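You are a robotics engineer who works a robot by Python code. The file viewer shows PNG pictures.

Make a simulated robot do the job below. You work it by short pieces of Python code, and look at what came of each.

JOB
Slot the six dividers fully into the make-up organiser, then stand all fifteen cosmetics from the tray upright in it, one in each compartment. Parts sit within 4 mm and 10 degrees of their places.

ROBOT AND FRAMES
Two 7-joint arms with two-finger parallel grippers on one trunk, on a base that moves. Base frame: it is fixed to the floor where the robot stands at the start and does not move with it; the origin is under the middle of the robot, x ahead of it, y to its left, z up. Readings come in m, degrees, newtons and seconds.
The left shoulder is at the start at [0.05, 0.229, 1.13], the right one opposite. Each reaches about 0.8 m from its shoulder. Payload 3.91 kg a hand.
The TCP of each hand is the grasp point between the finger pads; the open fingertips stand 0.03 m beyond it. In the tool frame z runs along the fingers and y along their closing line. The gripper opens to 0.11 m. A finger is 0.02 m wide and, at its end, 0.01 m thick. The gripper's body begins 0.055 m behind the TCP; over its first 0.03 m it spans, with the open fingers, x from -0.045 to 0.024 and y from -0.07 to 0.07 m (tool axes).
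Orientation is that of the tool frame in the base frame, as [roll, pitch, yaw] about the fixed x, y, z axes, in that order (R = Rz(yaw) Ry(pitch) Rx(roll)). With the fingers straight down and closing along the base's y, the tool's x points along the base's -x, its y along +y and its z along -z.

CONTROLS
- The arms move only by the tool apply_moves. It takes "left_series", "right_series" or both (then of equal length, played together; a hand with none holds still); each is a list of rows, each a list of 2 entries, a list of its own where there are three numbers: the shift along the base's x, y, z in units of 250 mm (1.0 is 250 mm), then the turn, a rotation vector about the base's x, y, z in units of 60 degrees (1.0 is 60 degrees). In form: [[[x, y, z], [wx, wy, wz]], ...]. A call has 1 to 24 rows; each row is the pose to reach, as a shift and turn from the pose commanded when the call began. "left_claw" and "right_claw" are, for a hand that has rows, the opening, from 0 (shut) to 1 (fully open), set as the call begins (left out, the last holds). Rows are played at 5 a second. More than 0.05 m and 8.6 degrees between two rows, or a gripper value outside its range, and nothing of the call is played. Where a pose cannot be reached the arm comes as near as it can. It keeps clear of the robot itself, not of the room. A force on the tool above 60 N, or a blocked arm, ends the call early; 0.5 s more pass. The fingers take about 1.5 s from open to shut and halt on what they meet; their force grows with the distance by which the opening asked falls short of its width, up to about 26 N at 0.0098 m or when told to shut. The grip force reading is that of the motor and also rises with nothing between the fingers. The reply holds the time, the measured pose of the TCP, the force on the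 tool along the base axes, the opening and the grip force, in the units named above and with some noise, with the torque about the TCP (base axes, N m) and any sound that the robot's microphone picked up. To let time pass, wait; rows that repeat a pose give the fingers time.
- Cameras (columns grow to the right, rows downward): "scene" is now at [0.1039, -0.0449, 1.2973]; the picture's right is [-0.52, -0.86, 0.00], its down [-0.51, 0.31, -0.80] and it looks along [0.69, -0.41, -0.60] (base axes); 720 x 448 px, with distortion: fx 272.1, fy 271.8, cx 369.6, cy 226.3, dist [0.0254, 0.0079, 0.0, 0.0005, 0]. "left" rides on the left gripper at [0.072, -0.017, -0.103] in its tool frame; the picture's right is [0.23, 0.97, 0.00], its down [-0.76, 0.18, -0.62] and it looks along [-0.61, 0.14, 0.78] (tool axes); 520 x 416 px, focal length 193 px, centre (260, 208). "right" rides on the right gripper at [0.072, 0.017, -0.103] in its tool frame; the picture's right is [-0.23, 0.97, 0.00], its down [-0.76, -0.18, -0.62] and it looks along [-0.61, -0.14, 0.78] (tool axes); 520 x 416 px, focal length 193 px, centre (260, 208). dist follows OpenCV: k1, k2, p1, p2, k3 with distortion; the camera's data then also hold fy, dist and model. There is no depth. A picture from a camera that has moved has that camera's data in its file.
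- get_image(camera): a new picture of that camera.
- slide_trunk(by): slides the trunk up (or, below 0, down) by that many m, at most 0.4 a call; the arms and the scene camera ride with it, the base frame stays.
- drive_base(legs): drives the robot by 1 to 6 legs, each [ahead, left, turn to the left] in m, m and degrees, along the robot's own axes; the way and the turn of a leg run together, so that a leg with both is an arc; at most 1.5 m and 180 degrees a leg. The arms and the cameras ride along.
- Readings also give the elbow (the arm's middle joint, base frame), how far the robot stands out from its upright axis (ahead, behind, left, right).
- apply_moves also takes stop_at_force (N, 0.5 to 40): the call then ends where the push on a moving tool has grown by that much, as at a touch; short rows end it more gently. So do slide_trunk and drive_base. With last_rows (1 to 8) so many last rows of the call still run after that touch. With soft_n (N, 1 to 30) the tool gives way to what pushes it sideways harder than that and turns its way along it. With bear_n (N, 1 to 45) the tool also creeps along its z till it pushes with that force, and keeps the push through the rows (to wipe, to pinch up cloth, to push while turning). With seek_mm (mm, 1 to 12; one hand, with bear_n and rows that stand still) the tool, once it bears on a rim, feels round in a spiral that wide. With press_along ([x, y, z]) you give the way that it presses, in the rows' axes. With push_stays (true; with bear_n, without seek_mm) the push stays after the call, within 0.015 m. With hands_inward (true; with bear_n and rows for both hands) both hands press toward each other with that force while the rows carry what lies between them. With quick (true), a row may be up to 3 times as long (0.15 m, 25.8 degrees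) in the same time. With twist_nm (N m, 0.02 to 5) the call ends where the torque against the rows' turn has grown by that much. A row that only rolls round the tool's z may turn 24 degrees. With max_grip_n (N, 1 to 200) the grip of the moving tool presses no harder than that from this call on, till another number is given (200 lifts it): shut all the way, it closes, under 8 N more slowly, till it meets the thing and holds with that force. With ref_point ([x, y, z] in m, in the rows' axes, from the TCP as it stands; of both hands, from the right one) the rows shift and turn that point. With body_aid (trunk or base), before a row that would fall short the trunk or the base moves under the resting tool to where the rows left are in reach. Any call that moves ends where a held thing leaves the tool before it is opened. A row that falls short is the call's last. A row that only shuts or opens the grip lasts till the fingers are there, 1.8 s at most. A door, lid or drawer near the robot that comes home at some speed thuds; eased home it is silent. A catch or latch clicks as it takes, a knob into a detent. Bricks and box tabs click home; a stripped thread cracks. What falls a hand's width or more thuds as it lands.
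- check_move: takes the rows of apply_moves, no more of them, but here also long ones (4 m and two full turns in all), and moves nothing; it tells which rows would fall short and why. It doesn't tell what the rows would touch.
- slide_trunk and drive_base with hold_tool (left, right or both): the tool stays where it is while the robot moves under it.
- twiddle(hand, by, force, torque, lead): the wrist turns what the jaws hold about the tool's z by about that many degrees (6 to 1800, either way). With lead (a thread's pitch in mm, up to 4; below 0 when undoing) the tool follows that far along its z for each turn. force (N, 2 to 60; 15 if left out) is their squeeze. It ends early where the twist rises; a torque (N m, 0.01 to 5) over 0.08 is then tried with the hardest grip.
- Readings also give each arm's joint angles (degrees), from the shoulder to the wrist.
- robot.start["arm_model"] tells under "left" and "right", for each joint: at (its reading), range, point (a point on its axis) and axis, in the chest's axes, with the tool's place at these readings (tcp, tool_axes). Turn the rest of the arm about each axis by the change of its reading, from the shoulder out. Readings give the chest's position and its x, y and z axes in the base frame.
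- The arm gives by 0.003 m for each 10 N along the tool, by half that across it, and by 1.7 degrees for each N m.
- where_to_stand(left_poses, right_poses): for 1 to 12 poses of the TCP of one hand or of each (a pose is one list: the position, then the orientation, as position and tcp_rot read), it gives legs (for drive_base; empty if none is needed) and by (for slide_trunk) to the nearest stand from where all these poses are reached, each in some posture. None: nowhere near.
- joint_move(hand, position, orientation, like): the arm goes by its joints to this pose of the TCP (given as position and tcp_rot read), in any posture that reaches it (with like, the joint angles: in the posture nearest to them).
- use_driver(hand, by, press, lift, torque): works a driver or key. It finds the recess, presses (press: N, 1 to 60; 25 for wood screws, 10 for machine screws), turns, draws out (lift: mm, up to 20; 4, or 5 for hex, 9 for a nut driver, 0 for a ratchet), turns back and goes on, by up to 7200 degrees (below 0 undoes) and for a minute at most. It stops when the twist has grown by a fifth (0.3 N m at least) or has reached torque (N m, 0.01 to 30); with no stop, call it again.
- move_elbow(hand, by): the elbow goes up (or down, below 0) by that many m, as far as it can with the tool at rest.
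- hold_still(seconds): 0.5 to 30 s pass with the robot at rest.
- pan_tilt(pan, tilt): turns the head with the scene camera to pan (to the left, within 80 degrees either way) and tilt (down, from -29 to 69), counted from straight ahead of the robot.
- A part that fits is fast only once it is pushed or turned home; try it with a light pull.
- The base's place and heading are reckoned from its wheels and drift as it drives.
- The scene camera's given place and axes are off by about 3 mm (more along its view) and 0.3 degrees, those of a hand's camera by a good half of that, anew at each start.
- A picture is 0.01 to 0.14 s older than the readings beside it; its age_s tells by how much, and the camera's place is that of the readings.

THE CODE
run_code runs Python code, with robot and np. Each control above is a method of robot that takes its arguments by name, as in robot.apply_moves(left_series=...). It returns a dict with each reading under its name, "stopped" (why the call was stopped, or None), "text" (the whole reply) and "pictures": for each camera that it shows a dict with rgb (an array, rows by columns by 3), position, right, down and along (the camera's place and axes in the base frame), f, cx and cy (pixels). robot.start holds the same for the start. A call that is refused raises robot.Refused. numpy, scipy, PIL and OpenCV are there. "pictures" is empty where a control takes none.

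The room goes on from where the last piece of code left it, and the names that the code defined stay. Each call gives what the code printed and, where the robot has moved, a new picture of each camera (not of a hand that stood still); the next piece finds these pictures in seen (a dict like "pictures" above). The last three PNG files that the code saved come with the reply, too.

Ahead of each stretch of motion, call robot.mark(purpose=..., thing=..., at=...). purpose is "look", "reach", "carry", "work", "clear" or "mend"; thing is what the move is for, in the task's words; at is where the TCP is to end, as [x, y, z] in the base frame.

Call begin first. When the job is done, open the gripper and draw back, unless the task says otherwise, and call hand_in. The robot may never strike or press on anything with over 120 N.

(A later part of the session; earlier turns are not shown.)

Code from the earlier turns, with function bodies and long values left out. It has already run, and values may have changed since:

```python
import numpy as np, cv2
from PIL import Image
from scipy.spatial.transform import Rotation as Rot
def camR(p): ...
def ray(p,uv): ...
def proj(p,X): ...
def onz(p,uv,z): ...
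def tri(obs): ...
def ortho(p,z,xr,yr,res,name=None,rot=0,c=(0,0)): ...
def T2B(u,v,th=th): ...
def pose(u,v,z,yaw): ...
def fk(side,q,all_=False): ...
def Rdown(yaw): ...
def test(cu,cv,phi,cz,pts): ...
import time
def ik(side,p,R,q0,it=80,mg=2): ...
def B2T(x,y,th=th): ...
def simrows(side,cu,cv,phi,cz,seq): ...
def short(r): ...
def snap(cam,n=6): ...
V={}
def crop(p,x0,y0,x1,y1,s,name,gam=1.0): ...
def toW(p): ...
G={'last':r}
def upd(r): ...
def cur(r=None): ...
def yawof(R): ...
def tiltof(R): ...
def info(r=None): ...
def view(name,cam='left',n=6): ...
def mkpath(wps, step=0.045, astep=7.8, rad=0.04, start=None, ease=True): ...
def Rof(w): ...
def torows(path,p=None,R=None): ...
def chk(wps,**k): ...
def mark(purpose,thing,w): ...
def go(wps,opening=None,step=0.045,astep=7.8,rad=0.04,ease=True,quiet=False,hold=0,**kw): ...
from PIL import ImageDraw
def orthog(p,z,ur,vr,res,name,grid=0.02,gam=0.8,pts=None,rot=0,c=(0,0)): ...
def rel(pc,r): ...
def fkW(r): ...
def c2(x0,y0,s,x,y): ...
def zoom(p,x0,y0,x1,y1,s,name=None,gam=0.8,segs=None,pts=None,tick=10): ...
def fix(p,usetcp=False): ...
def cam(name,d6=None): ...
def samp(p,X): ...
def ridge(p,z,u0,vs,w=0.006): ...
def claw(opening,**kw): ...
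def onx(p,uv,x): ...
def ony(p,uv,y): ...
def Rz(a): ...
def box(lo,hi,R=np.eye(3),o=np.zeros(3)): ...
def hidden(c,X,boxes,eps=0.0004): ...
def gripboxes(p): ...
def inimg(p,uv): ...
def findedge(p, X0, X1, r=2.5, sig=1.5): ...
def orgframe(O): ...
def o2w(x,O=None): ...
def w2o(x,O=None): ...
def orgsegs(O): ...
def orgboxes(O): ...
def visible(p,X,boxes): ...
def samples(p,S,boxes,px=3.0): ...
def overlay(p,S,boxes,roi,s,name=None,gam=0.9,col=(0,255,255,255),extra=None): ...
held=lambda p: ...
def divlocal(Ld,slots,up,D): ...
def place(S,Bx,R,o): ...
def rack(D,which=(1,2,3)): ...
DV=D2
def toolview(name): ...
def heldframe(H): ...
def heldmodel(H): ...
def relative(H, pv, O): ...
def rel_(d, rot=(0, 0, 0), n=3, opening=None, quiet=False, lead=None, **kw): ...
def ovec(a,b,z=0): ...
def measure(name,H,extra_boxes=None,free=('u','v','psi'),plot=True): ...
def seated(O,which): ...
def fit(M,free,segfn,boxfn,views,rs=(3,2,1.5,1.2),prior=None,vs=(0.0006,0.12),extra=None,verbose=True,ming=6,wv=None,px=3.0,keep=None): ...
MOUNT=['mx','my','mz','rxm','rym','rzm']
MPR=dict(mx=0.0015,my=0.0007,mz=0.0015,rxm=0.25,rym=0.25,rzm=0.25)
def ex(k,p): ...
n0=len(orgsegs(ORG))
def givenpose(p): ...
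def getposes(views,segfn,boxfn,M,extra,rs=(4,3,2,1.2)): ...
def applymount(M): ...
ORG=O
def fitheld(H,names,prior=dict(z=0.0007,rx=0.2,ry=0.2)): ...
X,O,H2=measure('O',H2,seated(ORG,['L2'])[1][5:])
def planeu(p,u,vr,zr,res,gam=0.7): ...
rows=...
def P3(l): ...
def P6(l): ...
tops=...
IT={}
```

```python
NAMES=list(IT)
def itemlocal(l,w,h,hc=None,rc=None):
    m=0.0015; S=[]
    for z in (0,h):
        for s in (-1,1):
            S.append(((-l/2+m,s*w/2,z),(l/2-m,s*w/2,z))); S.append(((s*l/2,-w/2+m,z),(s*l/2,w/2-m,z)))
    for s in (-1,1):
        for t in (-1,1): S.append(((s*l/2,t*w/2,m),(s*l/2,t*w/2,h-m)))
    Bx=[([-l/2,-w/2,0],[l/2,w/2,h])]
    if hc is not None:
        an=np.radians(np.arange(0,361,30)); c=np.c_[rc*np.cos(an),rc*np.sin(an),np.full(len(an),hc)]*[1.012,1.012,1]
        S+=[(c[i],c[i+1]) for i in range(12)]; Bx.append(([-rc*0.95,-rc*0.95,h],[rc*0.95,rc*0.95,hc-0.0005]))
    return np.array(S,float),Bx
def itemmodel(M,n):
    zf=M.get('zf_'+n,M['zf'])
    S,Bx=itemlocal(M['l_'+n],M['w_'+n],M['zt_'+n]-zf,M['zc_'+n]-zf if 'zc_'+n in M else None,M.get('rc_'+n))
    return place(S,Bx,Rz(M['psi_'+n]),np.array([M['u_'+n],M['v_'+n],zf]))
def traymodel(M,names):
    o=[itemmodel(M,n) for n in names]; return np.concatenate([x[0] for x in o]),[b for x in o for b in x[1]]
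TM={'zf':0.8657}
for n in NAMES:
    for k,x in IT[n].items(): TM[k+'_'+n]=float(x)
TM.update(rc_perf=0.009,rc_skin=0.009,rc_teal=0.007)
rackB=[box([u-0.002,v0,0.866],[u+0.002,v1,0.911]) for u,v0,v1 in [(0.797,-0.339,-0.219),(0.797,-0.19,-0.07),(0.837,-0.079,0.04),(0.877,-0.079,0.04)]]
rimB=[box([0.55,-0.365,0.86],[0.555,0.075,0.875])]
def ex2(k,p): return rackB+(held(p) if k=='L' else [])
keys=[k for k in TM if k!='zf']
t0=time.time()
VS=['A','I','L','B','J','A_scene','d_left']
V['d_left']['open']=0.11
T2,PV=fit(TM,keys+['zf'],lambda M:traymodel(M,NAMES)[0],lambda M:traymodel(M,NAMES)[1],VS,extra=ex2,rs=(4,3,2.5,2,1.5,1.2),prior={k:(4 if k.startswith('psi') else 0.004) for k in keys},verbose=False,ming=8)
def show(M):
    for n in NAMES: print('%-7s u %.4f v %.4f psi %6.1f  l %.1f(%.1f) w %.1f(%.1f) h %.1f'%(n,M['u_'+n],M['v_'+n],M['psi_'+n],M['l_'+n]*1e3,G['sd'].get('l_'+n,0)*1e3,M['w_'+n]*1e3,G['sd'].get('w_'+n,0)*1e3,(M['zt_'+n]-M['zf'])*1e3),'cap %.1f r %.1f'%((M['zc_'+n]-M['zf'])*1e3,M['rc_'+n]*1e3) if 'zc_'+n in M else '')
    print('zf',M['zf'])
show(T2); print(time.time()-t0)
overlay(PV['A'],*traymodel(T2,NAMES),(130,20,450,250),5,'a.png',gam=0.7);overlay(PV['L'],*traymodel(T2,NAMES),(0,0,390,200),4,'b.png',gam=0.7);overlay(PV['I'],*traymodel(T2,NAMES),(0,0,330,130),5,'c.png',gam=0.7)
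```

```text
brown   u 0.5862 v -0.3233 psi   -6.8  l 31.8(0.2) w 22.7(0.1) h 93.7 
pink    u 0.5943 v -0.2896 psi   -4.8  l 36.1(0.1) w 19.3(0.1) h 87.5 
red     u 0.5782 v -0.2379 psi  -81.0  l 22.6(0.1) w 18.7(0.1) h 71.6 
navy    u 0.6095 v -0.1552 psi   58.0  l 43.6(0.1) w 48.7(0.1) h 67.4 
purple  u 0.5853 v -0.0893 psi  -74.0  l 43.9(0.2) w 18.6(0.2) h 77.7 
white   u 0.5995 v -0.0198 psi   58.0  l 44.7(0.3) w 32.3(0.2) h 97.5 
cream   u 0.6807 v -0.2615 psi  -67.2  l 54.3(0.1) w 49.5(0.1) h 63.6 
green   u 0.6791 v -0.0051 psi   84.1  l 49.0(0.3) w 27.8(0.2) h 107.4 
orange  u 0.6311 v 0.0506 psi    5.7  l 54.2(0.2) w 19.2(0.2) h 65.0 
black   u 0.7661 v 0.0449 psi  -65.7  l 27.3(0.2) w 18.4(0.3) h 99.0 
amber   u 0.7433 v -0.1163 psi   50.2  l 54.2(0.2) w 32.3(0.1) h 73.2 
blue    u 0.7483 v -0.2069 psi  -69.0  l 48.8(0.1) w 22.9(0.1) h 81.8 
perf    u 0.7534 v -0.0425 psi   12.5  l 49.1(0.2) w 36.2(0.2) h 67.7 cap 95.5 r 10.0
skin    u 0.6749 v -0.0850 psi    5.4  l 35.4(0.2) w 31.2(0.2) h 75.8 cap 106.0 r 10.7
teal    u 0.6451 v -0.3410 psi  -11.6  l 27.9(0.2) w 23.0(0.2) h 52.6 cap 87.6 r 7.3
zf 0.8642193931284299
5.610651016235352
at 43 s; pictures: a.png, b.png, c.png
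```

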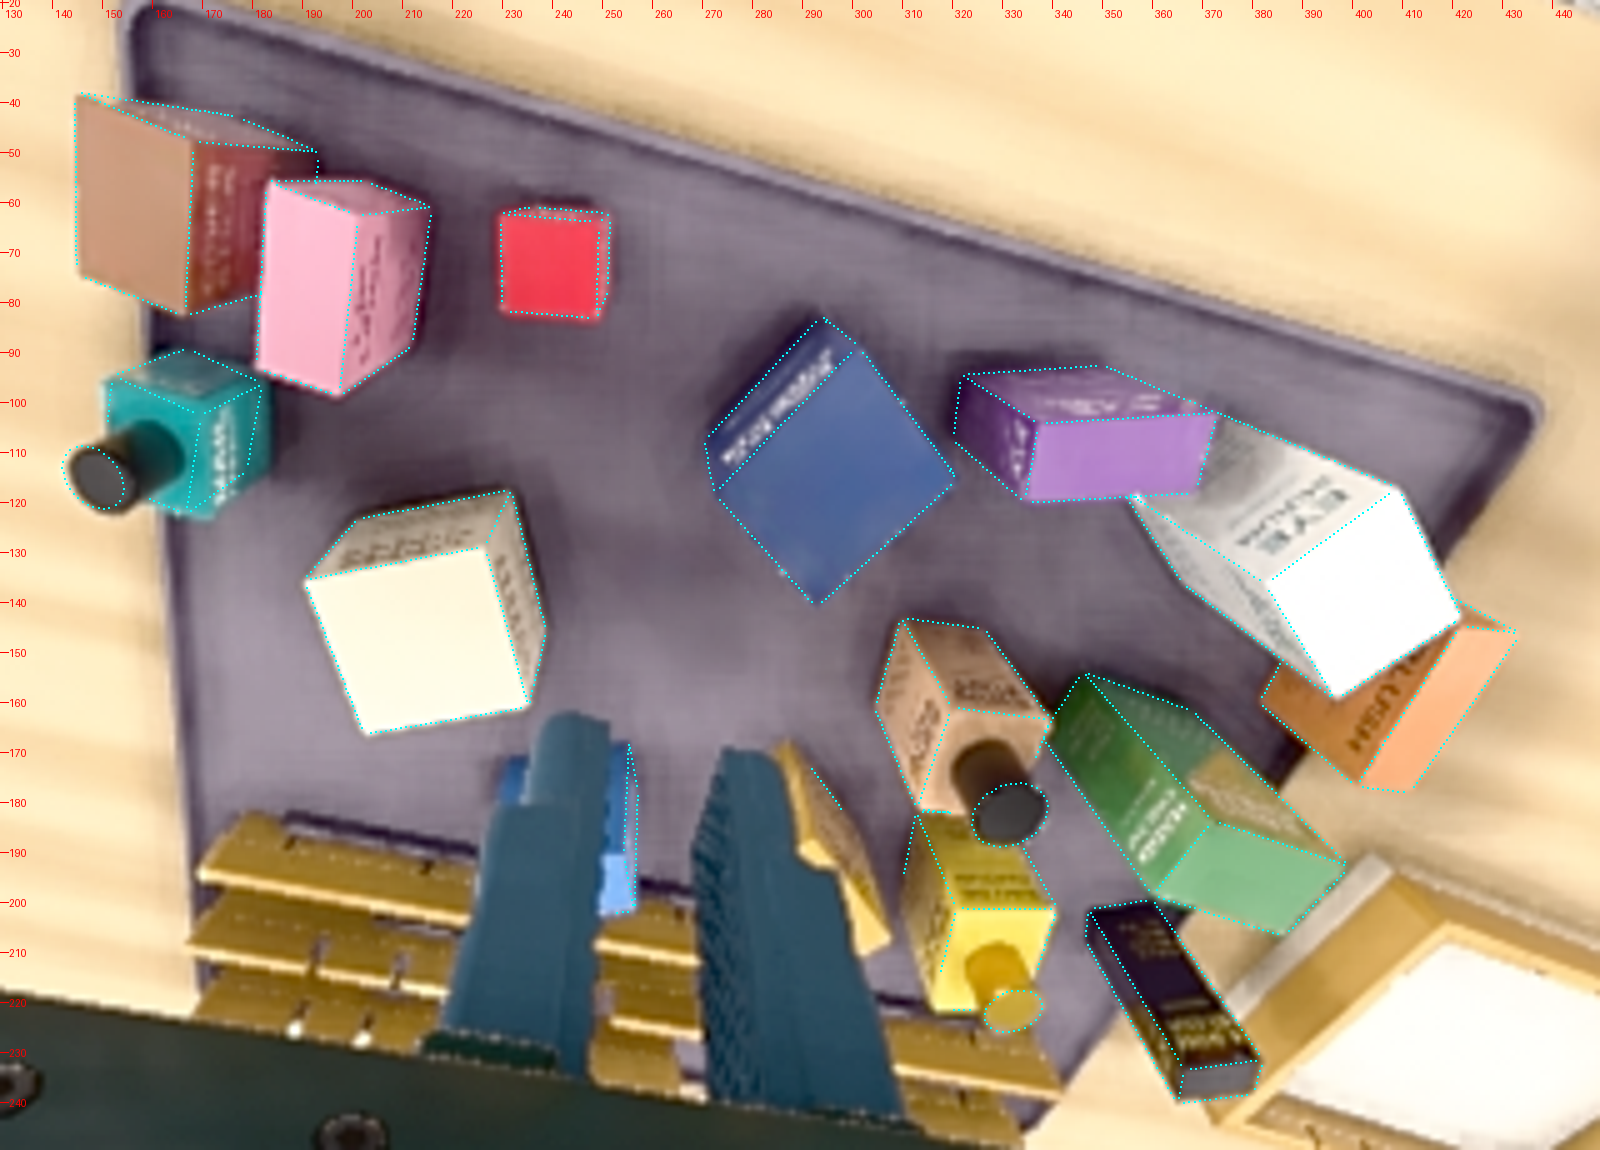

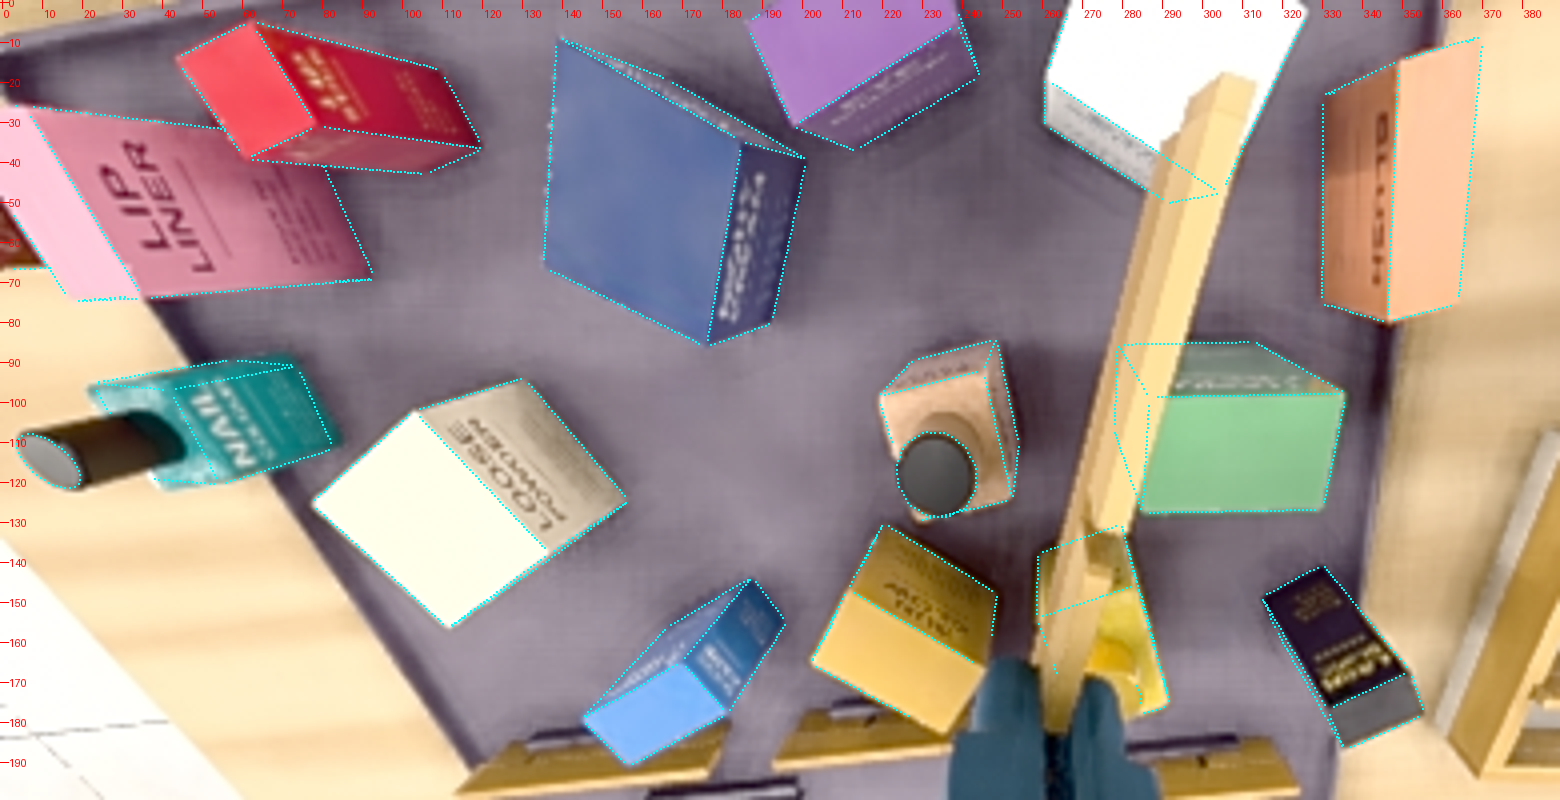

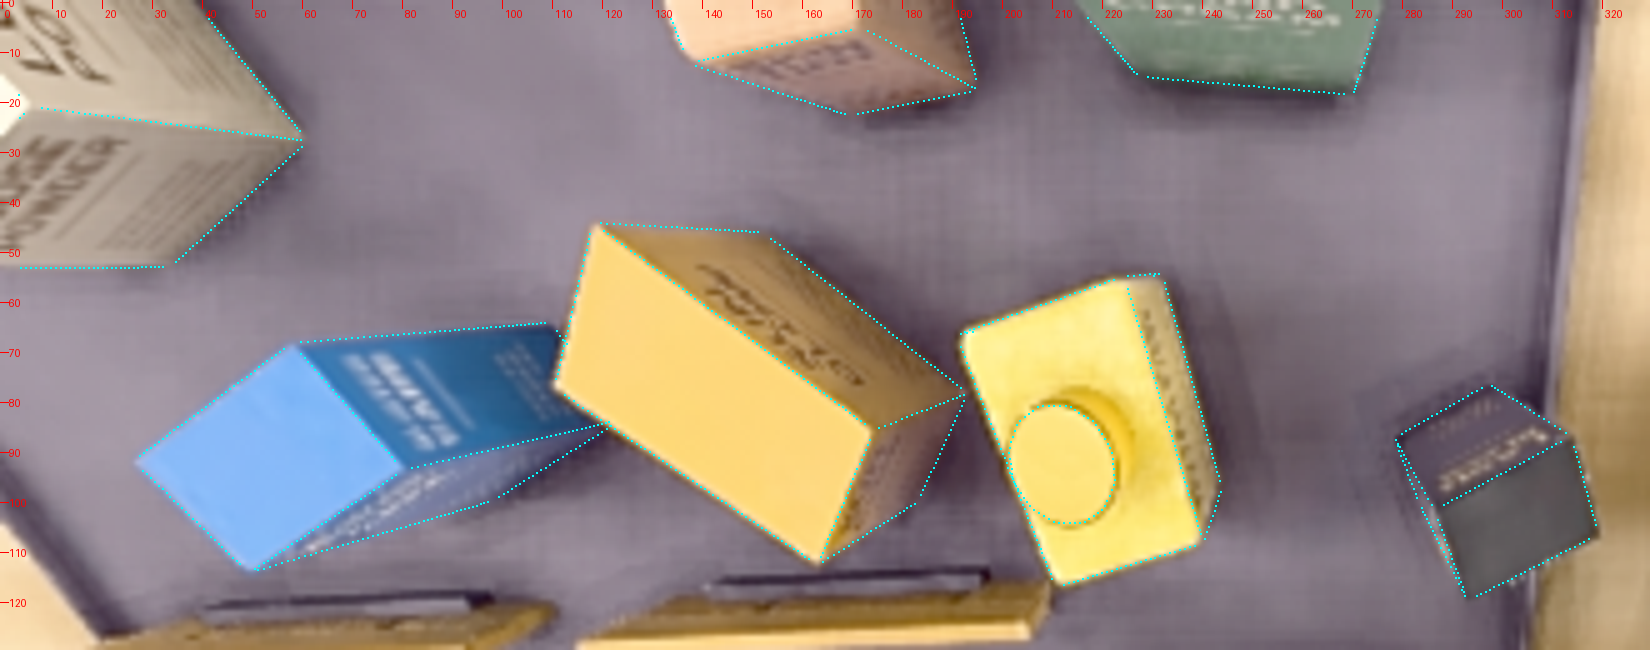

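```python
TM=T2
SD={'a':(0.797,-0.3360,90),'b':(0.797,-0.0735,-90),'c':(0.8368,-0.0760,90),'d':(0.8766,0.0370,-90)}
DV.update(r1=ORG['a1']-0.0005,r2=ORG['a2']-0.0005)
DS=dict(DV,hs=0.018)
def sgrip(k):
    u,v,y=SD[k]; return np.array([u,v+np.sign(y)*0.0497,0.919]),y
def rackshort(M):
    S,Bx=divlocal(M['Ls'],[M['r1'],M['r2']],False,M)
    S,B=place(S,Bx,Rz(M['psi']),np.array([M['u'],M['v'],M['zt']]))
    B+=[box([-0.008,0.014,-0.047],[0.008,0.1,-0.033],Rz(M['psi']),np.array([M['u'],M['v'],M['zt']]))]
    return S,B
def seeshort(name,k):
    view(name); u,v,y=SD[k]; M=dict(DS,u=u,v=v,psi=y-90,zt=0.9107)
    M,PV=fit(M,['u','v','psi'],lambda M:rackshort(M)[0],lambda M:rackshort(M)[1],[name],rs=(4,2.5,1.5,1.2),vs=(1e-6,1e-4))
    g=np.array([M['u'],M['v'],0.919])+Rz(M['psi'])@[0,0.0497,0]
    overlay(PV[name],*rackshort(M),(130,0,400,250),5,'a.png',gam=0.7); print('grip',g,'offset',g-cur()[0],'yaw',M['psi']+90)
    return g,M['psi']+90
mark('clear','long divider',(0.7522,0.2227,0.99))
claw(0.014)
g,y=sgrip('c'); p=cur()[0]
mark('reach','short divider',g)
wps=[(p[0],p[1],1.015,82),(g[0],g[1]+0.02,1.015,y),(g[0],g[1],0.965,y)]
if chk(wps+[(*g,y)]):
    r=go(wps,rad=0.035,hold=1)
    g,y=seeshort('P','c')
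```

```text
t 43.8 pos [0.7521 0.2228 0.9322] yaw 81.80 tilt [0.11 0.08] F [ 0.5 -0.4  1.2] T [ 0.   -0.01 -0.01] open 0.0141 gf 0.1 
  q [72.9, 122.7, -88.8, 96.4, 97.8, -76.1, 105.5] chest z 1.1468 stopped None
  EXTRA ["left joints allow a turn about the tool's z of: [270.0, -70.0]"]
11 rows; every row is in reach
t 46.3 pos [ 0.8345 -0.0257  0.9636] yaw 90.10 tilt [-0.   0.4] F [ 0.1 -0.5 -0.8] T [ 0.   -0.01  0.  ] open 0.0141 gf 0.0 
  q [63.0, 82.8, -58.2, 82.7, 86.4, -94.7, 139.8] chest z 1.1468 stopped None
  EXTRA ["left joints allow a turn about the tool's z of: [310.0, -30.0]"]
u=0.8388(0.0001) v=-0.0766(0.0003) psi=0.0808(0.2532)
   P 48 mad 0.24 [-0.  0.  0.] [-0.  0. -0.]
grip [ 0.8387 -0.0269  0.919 ] offset [ 0.0043 -0.0012 -0.0446] yaw 90.0808047303419
at 46 s; pictures: scene, left, a.png
```

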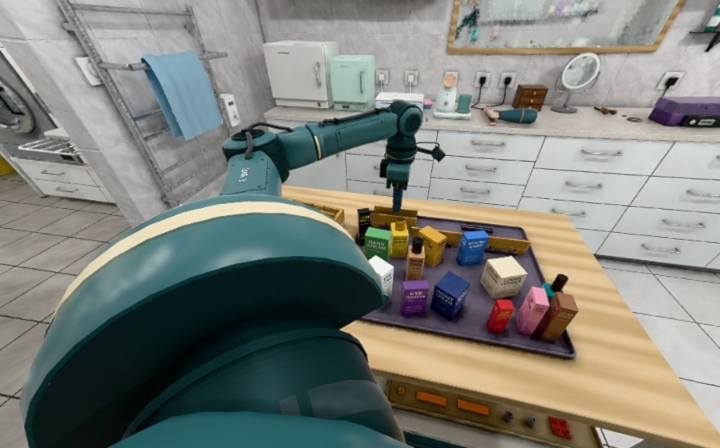

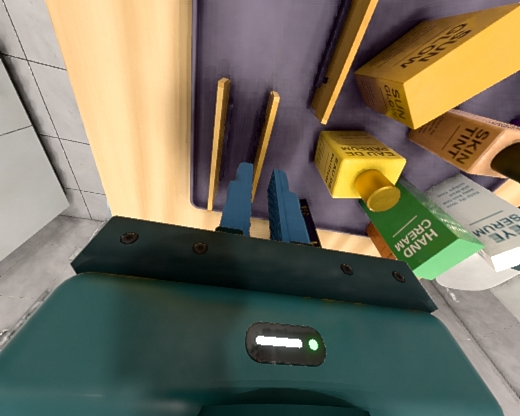

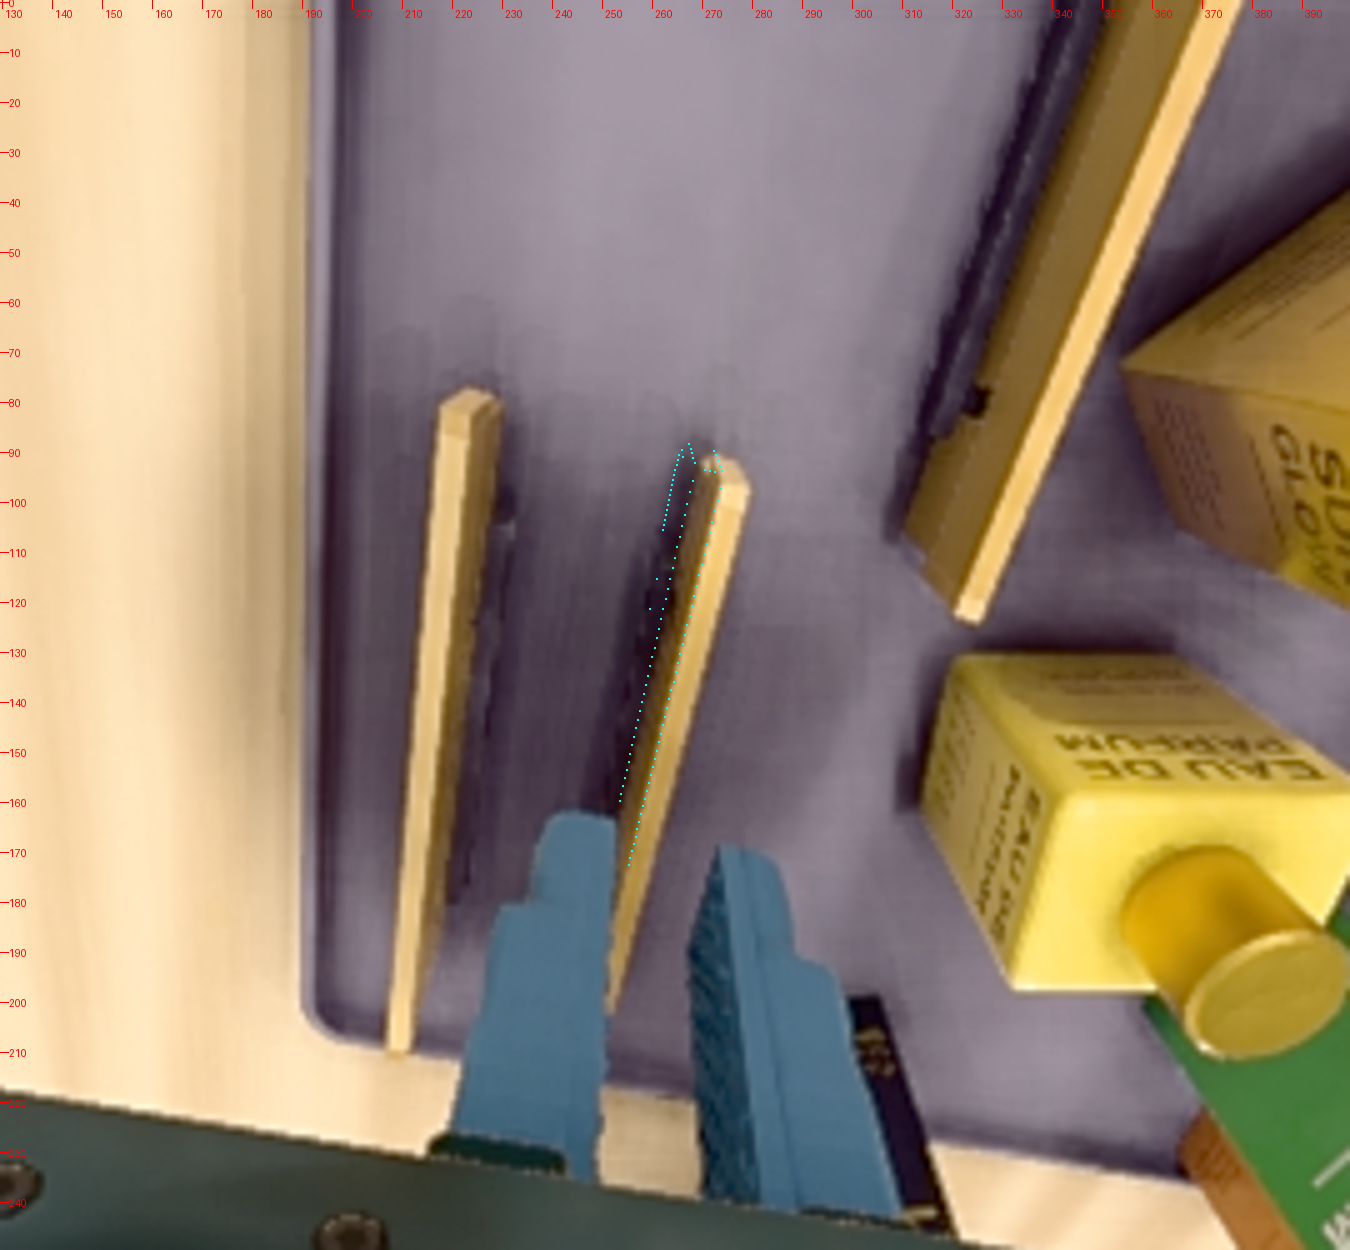

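```python
def seeshort(name,k,new=True):
    if new: view(name)
    u,v,y=SD[k]; p=cam(name); rg=ridge(p,0.9107,u,v+np.sign(y)*np.array([0.008,0.018,0.028,0.038,0.048])); 
    M=dict(DS,u=np.median(rg[:,1]),v=v,psi=y-90,zt=0.9107)
    M,PV=fit(M,['u','v','psi'],lambda M:rackshort(M)[0],lambda M:rackshort(M)[1],[name],rs=(2,2,1.5,1.2),vs=(1e-6,1e-4))
    g=np.array([M['u'],M['v'],0.919])+Rz(M['psi'])@[0,0.0497,0]
    overlay(PV[name],*rackshort(M),(200,50,330,220),7,'a.png',gam=0.7); print(rg[:,1],'grip',g,'offset',g-cur()[0],'yaw',M['psi']+90,'given-tcp',givenpose(V[name])[0]-cur()[0])
    return g,M['psi']+90
g,y=seeshort('P','c',False)
```

```text
u=0.8347(0.0001) v=-0.0758(0.0002) psi=0.0504(0.1470)
   P 60 mad 0.05 [ 0. -0. -0.] [-0. -0. -0.]
[0.8347 0.8347 0.8347 0.8346 0.8346] grip [ 0.8346 -0.0261  0.919 ] offset [ 0.0002 -0.0004 -0.0446] yaw 90.05037937821554 given-tcp [ 0.0009 -0.0008  0.0004]
at 46 s; pictures: a.png
```

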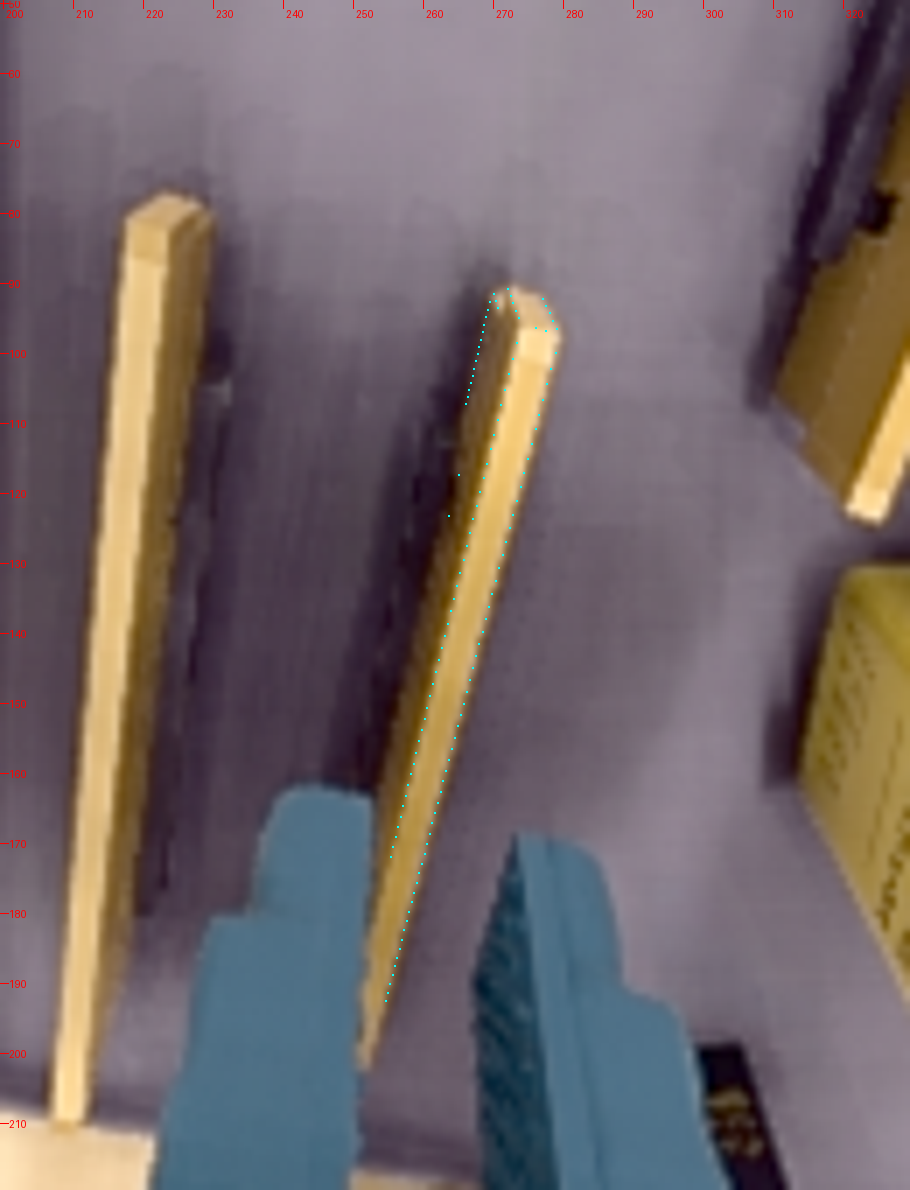

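```python
def pickshort(g,name):
    d=g-cur()[0]; d[2]=-0.046
    r=rel_(d,n=3,lead=2,quiet=True); claw(0.0); view(name,n=4)
    H,PT=fitheld(dict(DS,kind='S',x=0.0497,y=0.,z=0.0083,rx=0.,ry=0.,psi=0.),[name],prior=dict(z=0.001,rx=0.2,ry=0.2))
    overlay(PT['T_'+name],*heldmodel(H),(230,60,320,200),6,'b.png',gam=0.7)
    return H
def measure(name,H,done,plot=True,new=True,roi=(130,0,460,260)):
    if new: view(name)
    def exf(k,p):
        S,B=heldmodel(H)
        return [(p['tcp']+p['R']@c,hs+0.0015,p['R']@Rb) for c,hs,Rb in B]
    sf=lambda O:seated(O,done)[0]; bf=lambda O:seated(O,done)[1]
    O,PV=fit(ORG,['u','v','psi'],sf,bf,[name],extra=exf,rs=(3.5,2.5,1.5,1.2),prior=dict(u=0.002,v=0.002,psi=0.5),vs=(0.001,0.15))
    H2,PT=fit(H,['x','y','z','rx','ry','psi'],lambda H:heldmodel(H)[0],lambda H:heldmodel(H)[1],[toolview(name)],vs=(1e-6,1e-4),prior=dict(z=0.0004,rx=0.15,ry=0.15),rs=(1.5,1.2))
    X,t,Rt=relative(H2,PV[name],O); print((X*1000).round(1),'\n tcp',t,'yaw %.2f'%yawof(Rt),tiltof(Rt)[:2])
    if plot: overlay(PV[name],sf(O),bf(O)+exf(0,PV[name]),roi,4,'a.png')
    return X,O,H2
def carryshort(H,i,name,done,via=None):
    w=o2w([H['x']+0.0005,ORG['b%d'%i],0]); yaw=ORG['psi']; p=cur()[0]; y0=G['yaw']
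    mark('carry','short divider',(w[0],w[1],0.932))
    wps=[(p[0],p[1],1.04,y0),(w[0],w[1],1.04,yaw),(w[0],w[1],0.981,yaw)]
    if chk(wps+[(w[0],w[1],0.928,yaw)],rad=0.03):
        r=go(wps,rad=0.03,hold=1)
        return measure(name,H,done)
ORG.update(daL1=0.0002)
DONE=['L1','L2']
H=pickshort(g,'P2')
X,O,H2=carryshort(H,1,'Q',DONE)
```

```text
t 47.8 pos [ 0.8371 -0.0272  0.9169] yaw 90.10 tilt [-0.1  0.4] F [-0.1  0.3  0.3] T [ 0.02 -0.02 -0.04] open 0.0031 gf 26.3 
  q [57.9, 82.3, -60.5, 82.0, 86.5, -87.2, 139.7] chest z 1.1468 stopped None
  EXTRA ["left joints allow a turn about the tool's z of: [310.0, -30.0]"]
x=0.0486(0.0002) y=-0.0001(0.0002) z=0.0083(0.0009) rx=-0.0467(0.1419) ry=-0.0075(0.1941) psi=-0.1144(0.2683)
   T_P2 55 mad 0.06 [0. 0. 0.] [0. 0. 0.]
19 rows; every row is in reach
t 51.8 pos [0.7726 0.1821 0.9826] yaw -7.90 tilt [-0.01 -0.1 ] F [-0.3 -0.   0.4] T [-0.03 -0.01  0.  ] open 0.0028 gf 25.3 
  q [72.7, 117.7, -77.5, 95.4, 97.9, -86.2, 21.3] chest z 1.1467 stopped None
  EXTRA ["left joints allow a turn about the tool's z of: [190.0, -150.0]"]
u=0.7176(0.0009) v=0.1403(0.0009) psi=-8.0507(0.1447)
   Q 886 mad 0.13 [ 0.  -0.1 -1.1] [-0.23  0.01 -0.  ]
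x=0.0487(0.0002) y=-0.0001(0.0001) z=0.0083(0.0004) rx=-0.0228(0.1159) ry=-0.0085(0.1471) psi=-0.1659(0.2853)
   T_Q 56 mad 0.18 [-0.  0.  0.] [-0.  0.  0.]
[[ -0.   48.3  60.8]
 [112.7  48.9  61.1]
 [  0.1  48.2  33.8]
 [112.8  48.8  34.1]
 [  0.1  48.1  15.8]
 [112.8  48.7  16.1]] 
 tcp [0.7726 0.1816 0.9815] yaw -7.90 [-0.2449 -0.0847]
at 52 s; pictures: scene, left, b.png, a.png
```

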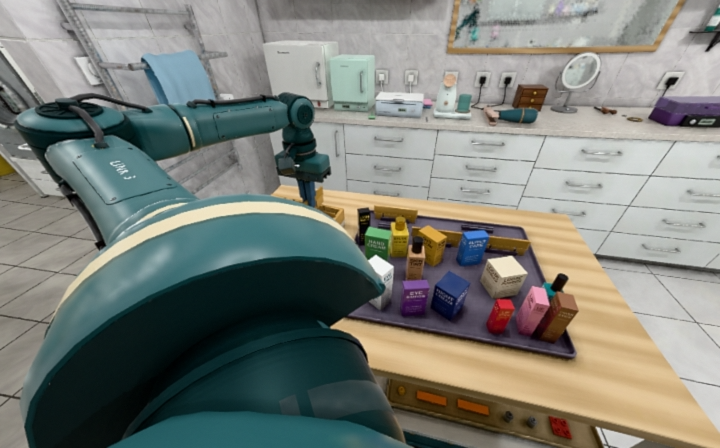

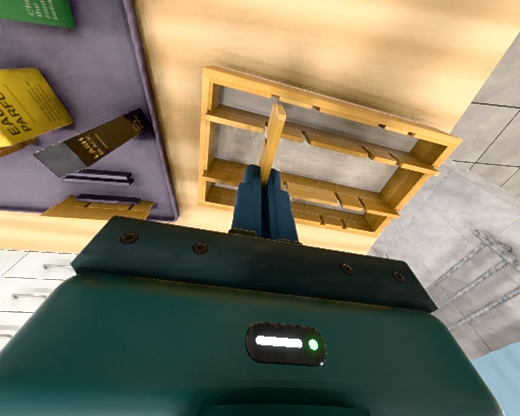

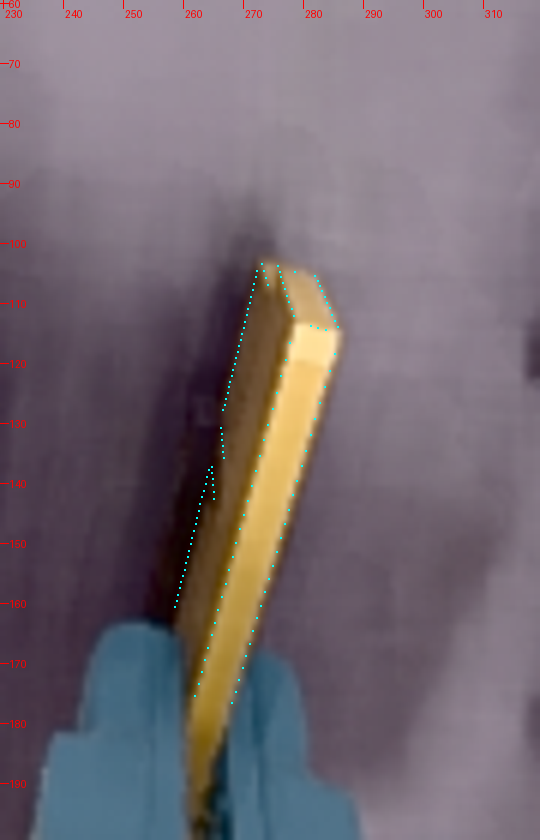

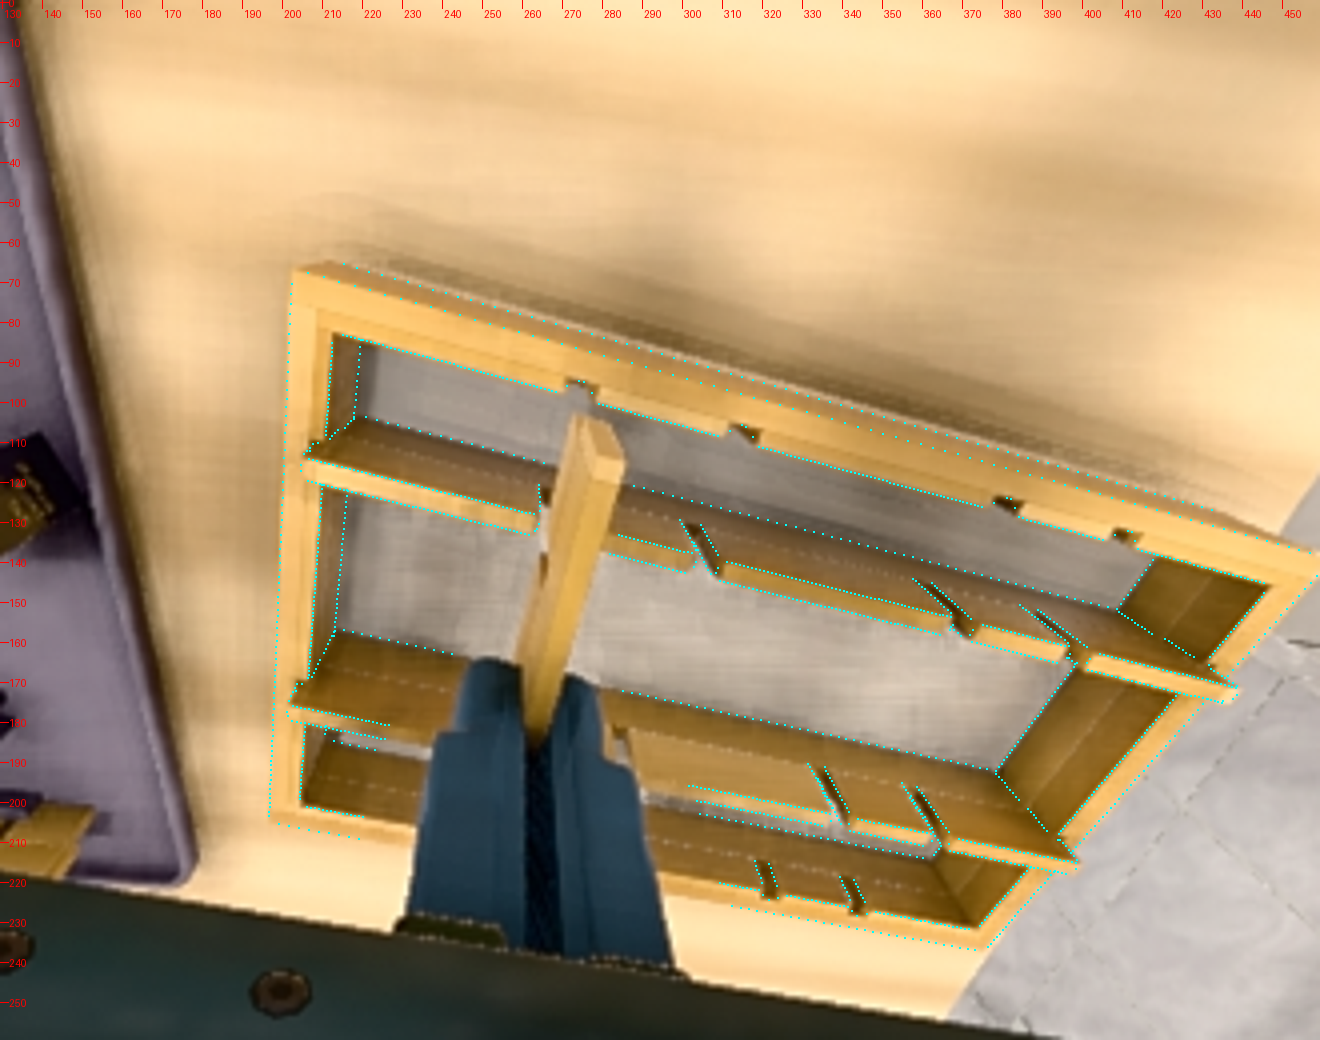

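```python
def insertshort(X,i,name,done,H,depth=None):
    da=0.0005-X[4,0]; db=ORG['b%d'%i]-(0.65*X[4,1]+0.35*X[5,1]); dz=-(X[4:,2].mean()+ORG['h'])-0.0025 if depth is None else -depth
    print('corr',da,db,dz); p=cur()[0]; mark('work','short divider',(p[0],p[1],p[2]+dz))
    n=max(3,int(np.ceil(-dz/0.005)))
    r=rel_(ovec(da,db,dz),n=n,lead=1,stop_at_force=3)
    return measure(name,H,done)
X,O,H2=insertshort(X,1,'R',DONE,H2)
```

```text
corr 0.0004012733104675284 -0.000644751259412317 -0.05301427587051378
t 54.9 pos [0.7736 0.1795 0.9307] yaw -7.90 tilt [-0.  0.] F [-0.2  0.1  0.5] T [ 0.04  0.08 -0.04] open 0.0028 gf 26.2 
  q [73.6, 116.4, -86.8, 95.5, 96.4, -77.8, 21.6] chest z 1.1479 stopped stopped in row 11 (left hand): the force on the tool changed by as much as was asked; the commanded pose now lies on the row's line, as far along as the tool got
  EXTRA ["left joints allow a turn about the tool's z of: [190.0, -150.0]", "stopped in row 11 (left hand): the force on the tool changed by as much as was asked; the commanded pose now lies on the row's line, as far along as the tool got"]
u=0.7188(0.0009) v=0.1387(0.0009) psi=-8.0651(0.1443)
   R 935 mad 0.14 [-0.3  0.4  0.8] [-0.26 -0.05  0.  ]
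x=0.0485(0.0002) y=-0.0001(0.0001) z=0.0083(0.0004) rx=0.0296(0.1340) ry=-0.0140(0.1495) psi=-0.0934(0.2913)
   T_R 48 mad 0.11 [ 0. -0. -0.] [-0.  0. -0.]
[[ -0.2  47.7  10.9]
 [112.5  48.2  11.1]
 [ -0.2  47.6 -16.1]
 [112.6  48.1 -15.9]
 [ -0.1  47.5 -34.1]
 [112.6  48.  -33.9]] 
 tcp [0.7734 0.1793 0.9315] yaw -7.90 [-0.2636 -0.0512]
at 55 s; pictures: scene, left, a.png
```

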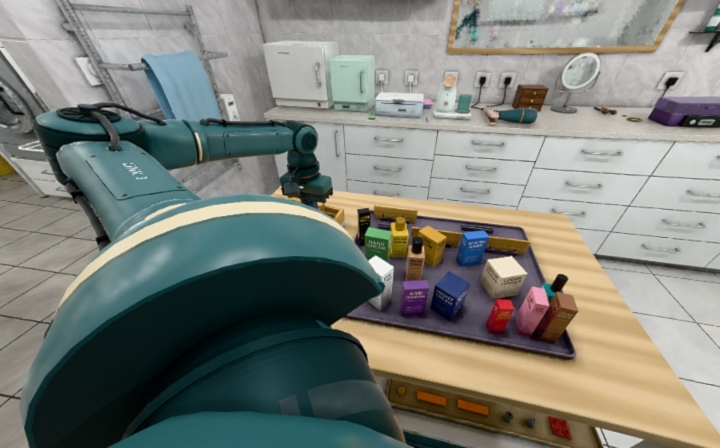

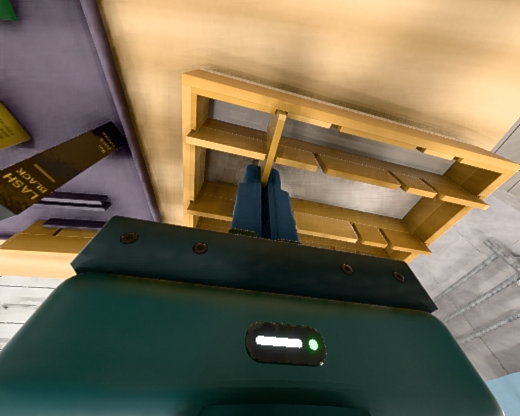

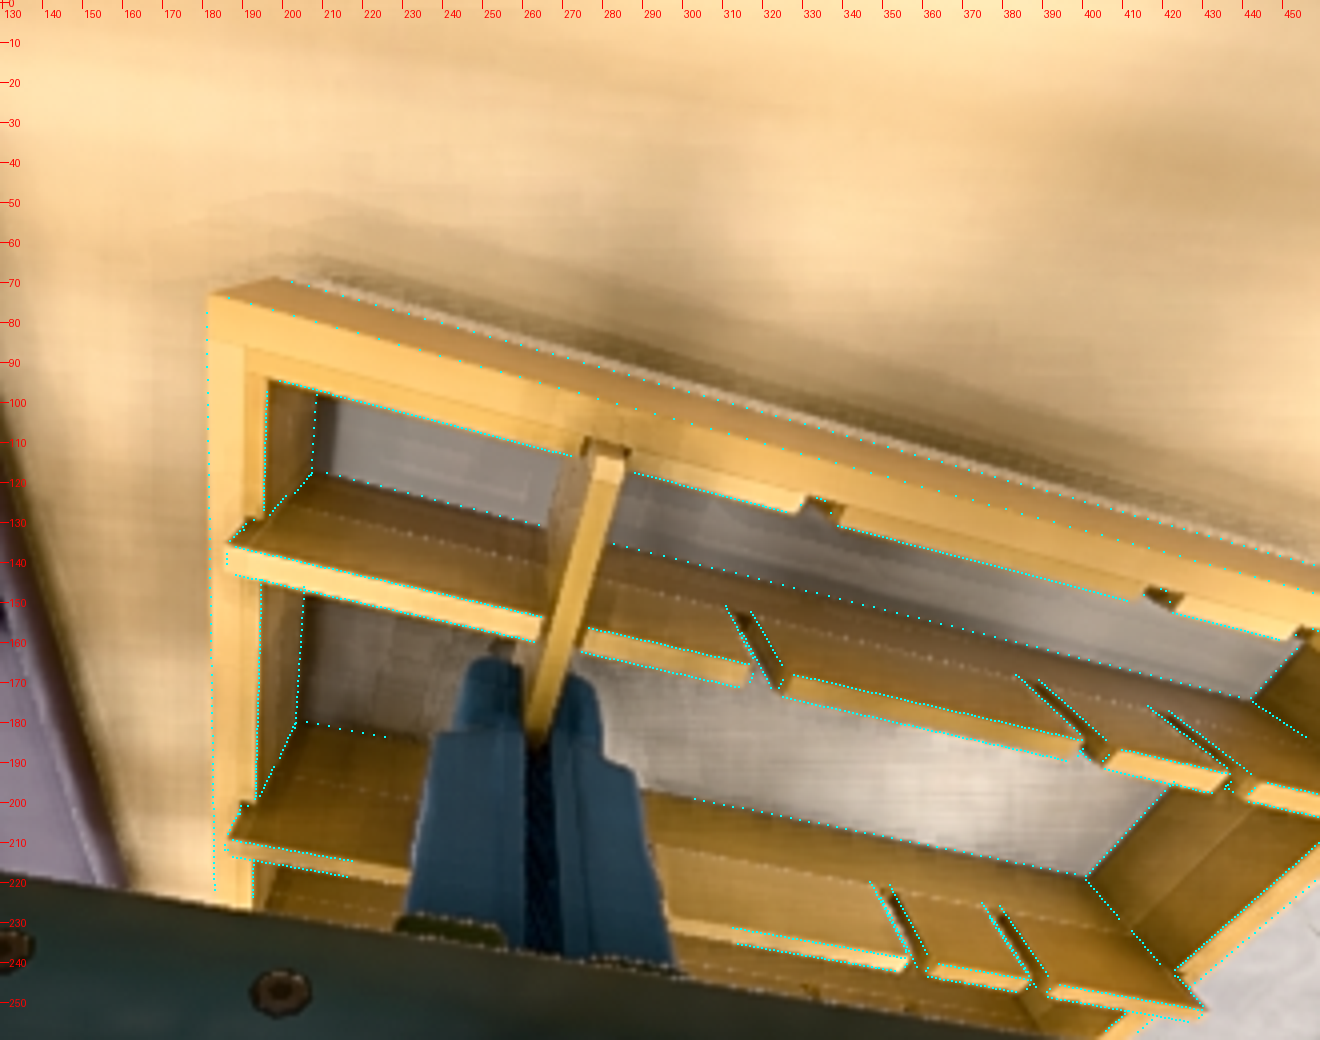

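```python
def orgframe(O): return Rot.from_rotvec(np.radians([O.get('rxo',0),O.get('ryo',0),0])).as_matrix()@Rz(O['psi']),np.array([O['u'],O['v'],O['z']])
ORG.update(rxo=0.,ryo=0.)
nL=len(seated(ORG,['L2'])[0])
heldS=lambda p:[box([-0.07,-0.004,0.005],[0.055,0.004,0.058],p['R'],p['tcp'])]
def ex(k,p):
    B=[box([0.75,0.03,0.86],[0.78,0.06,0.965])]
    if k in ('D','E','F','G','L','M','N','O'): B+=held(p)
    if k in ('Q','R'): B+=heldS(p)+seated(ORG,['L1'])[1][5:]
    if k in 'HILMNOQR': B+=seated(ORG,['L2'])[1][5:]
    return B
VS=list('ADEFGHILMNOQR')
O,PV=fit(ORG,'u v psi z rxo ryo W L t h hd a1 a2 b1 b2 b3 b4 g dg gs daL2 dbL2 ryL2 psiL2 daL1 dbL1 ryL1 psiL1'.split()+MOUNT,lambda O:seated(O,['L2','L1'])[0],orgboxes,VS,extra=ex,prior=MPR,rs=(3,2.5,2,1.5,1.2,1.2),vs=(0.0008,0.08),keep=lambda k,I:(I<n0)|((k in 'HILMNOQR')&(I<nL))|(k in 'QR'))
```

```text
u=0.7176(0.0003) v=0.1400(0.0003) psi=-8.1463(0.1236) z=0.9130(0.0015) rxo=0.1250(0.0448) ryo=0.0123(0.0474) W=0.1136(0.0001) L=0.2101(0.0003) t=0.0080(0.0000) h=0.0345(0.0001) hd=0.0446(0.0001) a1=0.0228(0.0001) a2=0.0789(0.0003) b1=0.0479(0.0001) b2=0.0818(0.0001) b3=0.1418(0.0002) b4=0.1708(0.0002) g=0.0045(0.0001) dg=0.0029(0.0001) gs=0.0047(0.0001) daL2=-0.0008(0.0002) dbL2=0.0002(0.0001) ryL2=-0.0930(0.0694) psiL2=0.0585(0.0191) daL1=-0.0003(0.0001) dbL1=-0.0001(0.0001) ryL1=-0.1282(0.0947) psiL1=-0.0797(0.0235) mx=0.0007(0.0004) my=-0.0003(0.0003) mz=-0.0000(0.0015) rxm=-0.1005(0.0418) rym=-0.1063(0.0444) rzm=0.0895(0.1224)
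   A 266 mad 0.15 [0.6 0.4 0.5] [ 0.04 -0.02 -0.03]
   D 263 mad 0.11 [0.5 0.1 0.7] [ 0.   -0.07 -0.03]
   E 520 mad 0.10 [-0.3 -0.3 -0.6] [-0.04 -0.03 -0.03]
   F 538 mad 0.09 [-0.5 -0.7  0.7] [-0.02 -0.02 -0.03]
   G 550 mad 0.09 [-0.3  0.4 -0.1] [-0.03  0.01 -0.02]
   H 577 mad 0.10 [0.2 0.4 0.9] [-0.03  0.03 -0.02]
   I 627 mad 0.16 [-0.2 -0.6 -0.8] [ 0.08 -0.06  0.06]
   L 503 mad 0.14 [-0.3  0.1  0.4] [0.07 0.03 0.04]
   M 672 mad 0.12 [-0.1 -0.5 -0.1] [0.06 0.03 0.03]
   N 648 mad 0.12 [ 0.8  0.4 -1.2] [0.03 0.04 0.01]
   O 629 mad 0.11 [ 0.   0.1 -0.7] [0.03 0.01 0.01]
   Q 853 mad 0.10 [ 0.6 -1.  -0.8] [-0.09  0.05 -0.  ]
   R 893 mad 0.12 [-0.9  1.1  1. ] [-0.08 -0.02  0.02]
at 55 s; pictures: none, as the robot has not moved
```

```python
applymount(O); ORG=O
ORG.update(a1=0.0225,a2=0.0783,daL1=0.,daL2=-0.0002,g=0.005,Ll=ORG['L']-0.001,Ls=ORG['W']-0.001)
DS.update(Ls=ORG['Ls'],r1=0.022,r2=0.0778,hd=0.0448)
DONE=['L1','L2','S1']
def reachshort(k,name,via=None):
    p=cur()[0]; y0=G['yaw']; mark('clear','short divider',(p[0],p[1],0.99)); claw(0.014)
    g,y=sgrip(k); mark('reach','short divider',g)
    wps=[(p[0],p[1],1.02,y0),(g[0],g[1],1.02,y),(g[0],g[1],0.965,y)]
    if chk(wps+[(*g,y)],rad=0.035):
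        r=go(wps,rad=0.035,hold=1)
        return seeshort(name,k)
g,y=reachshort('d','S')
```

```text
t 55.4 pos [0.7735 0.1795 0.9306] yaw -7.90 tilt [-0.  0.] F [-0.7  0.4  0.4] T [ 0.01  0.02 -0.01] open 0.0141 gf 0.1 
  q [73.6, 116.4, -86.8, 95.5, 96.4, -77.9, 21.6] chest z 1.1479 stopped None
  EXTRA ["left joints allow a turn about the tool's z of: [190.0, -150.0]"]
16 rows; every row is in reach
t 58.8 pos [ 0.8774 -0.0123  0.9668] yaw -89.90 tilt [-0.1  0.2] F [-0.2 -0.4  0. ] T [-0.01  0.03  0.  ] open 0.0141 gf 0.0 
  q [67.2, 78.5, -59.4, 70.2, 83.2, -96.2, -49.0] chest z 1.1479 stopped None
  EXTRA ["left joints allow a turn about the tool's z of: [120.0, -220.0]"]
u=0.8771(0.0001) v=0.0374(0.0003) psi=-179.9632(0.1471)
   S 60 mad 0.06 [-0. -0. -0.] [ 0. -0. -0.]
[0.877  0.8771 0.877  0.8771 0.877 ] grip [ 0.8771 -0.0123  0.919 ] offset [-0.0003 -0.     -0.0478] yaw -89.96317552576878 given-tcp [-0.0008 -0.0006 -0.0008]
at 59 s; pictures: scene, left, a.png
```

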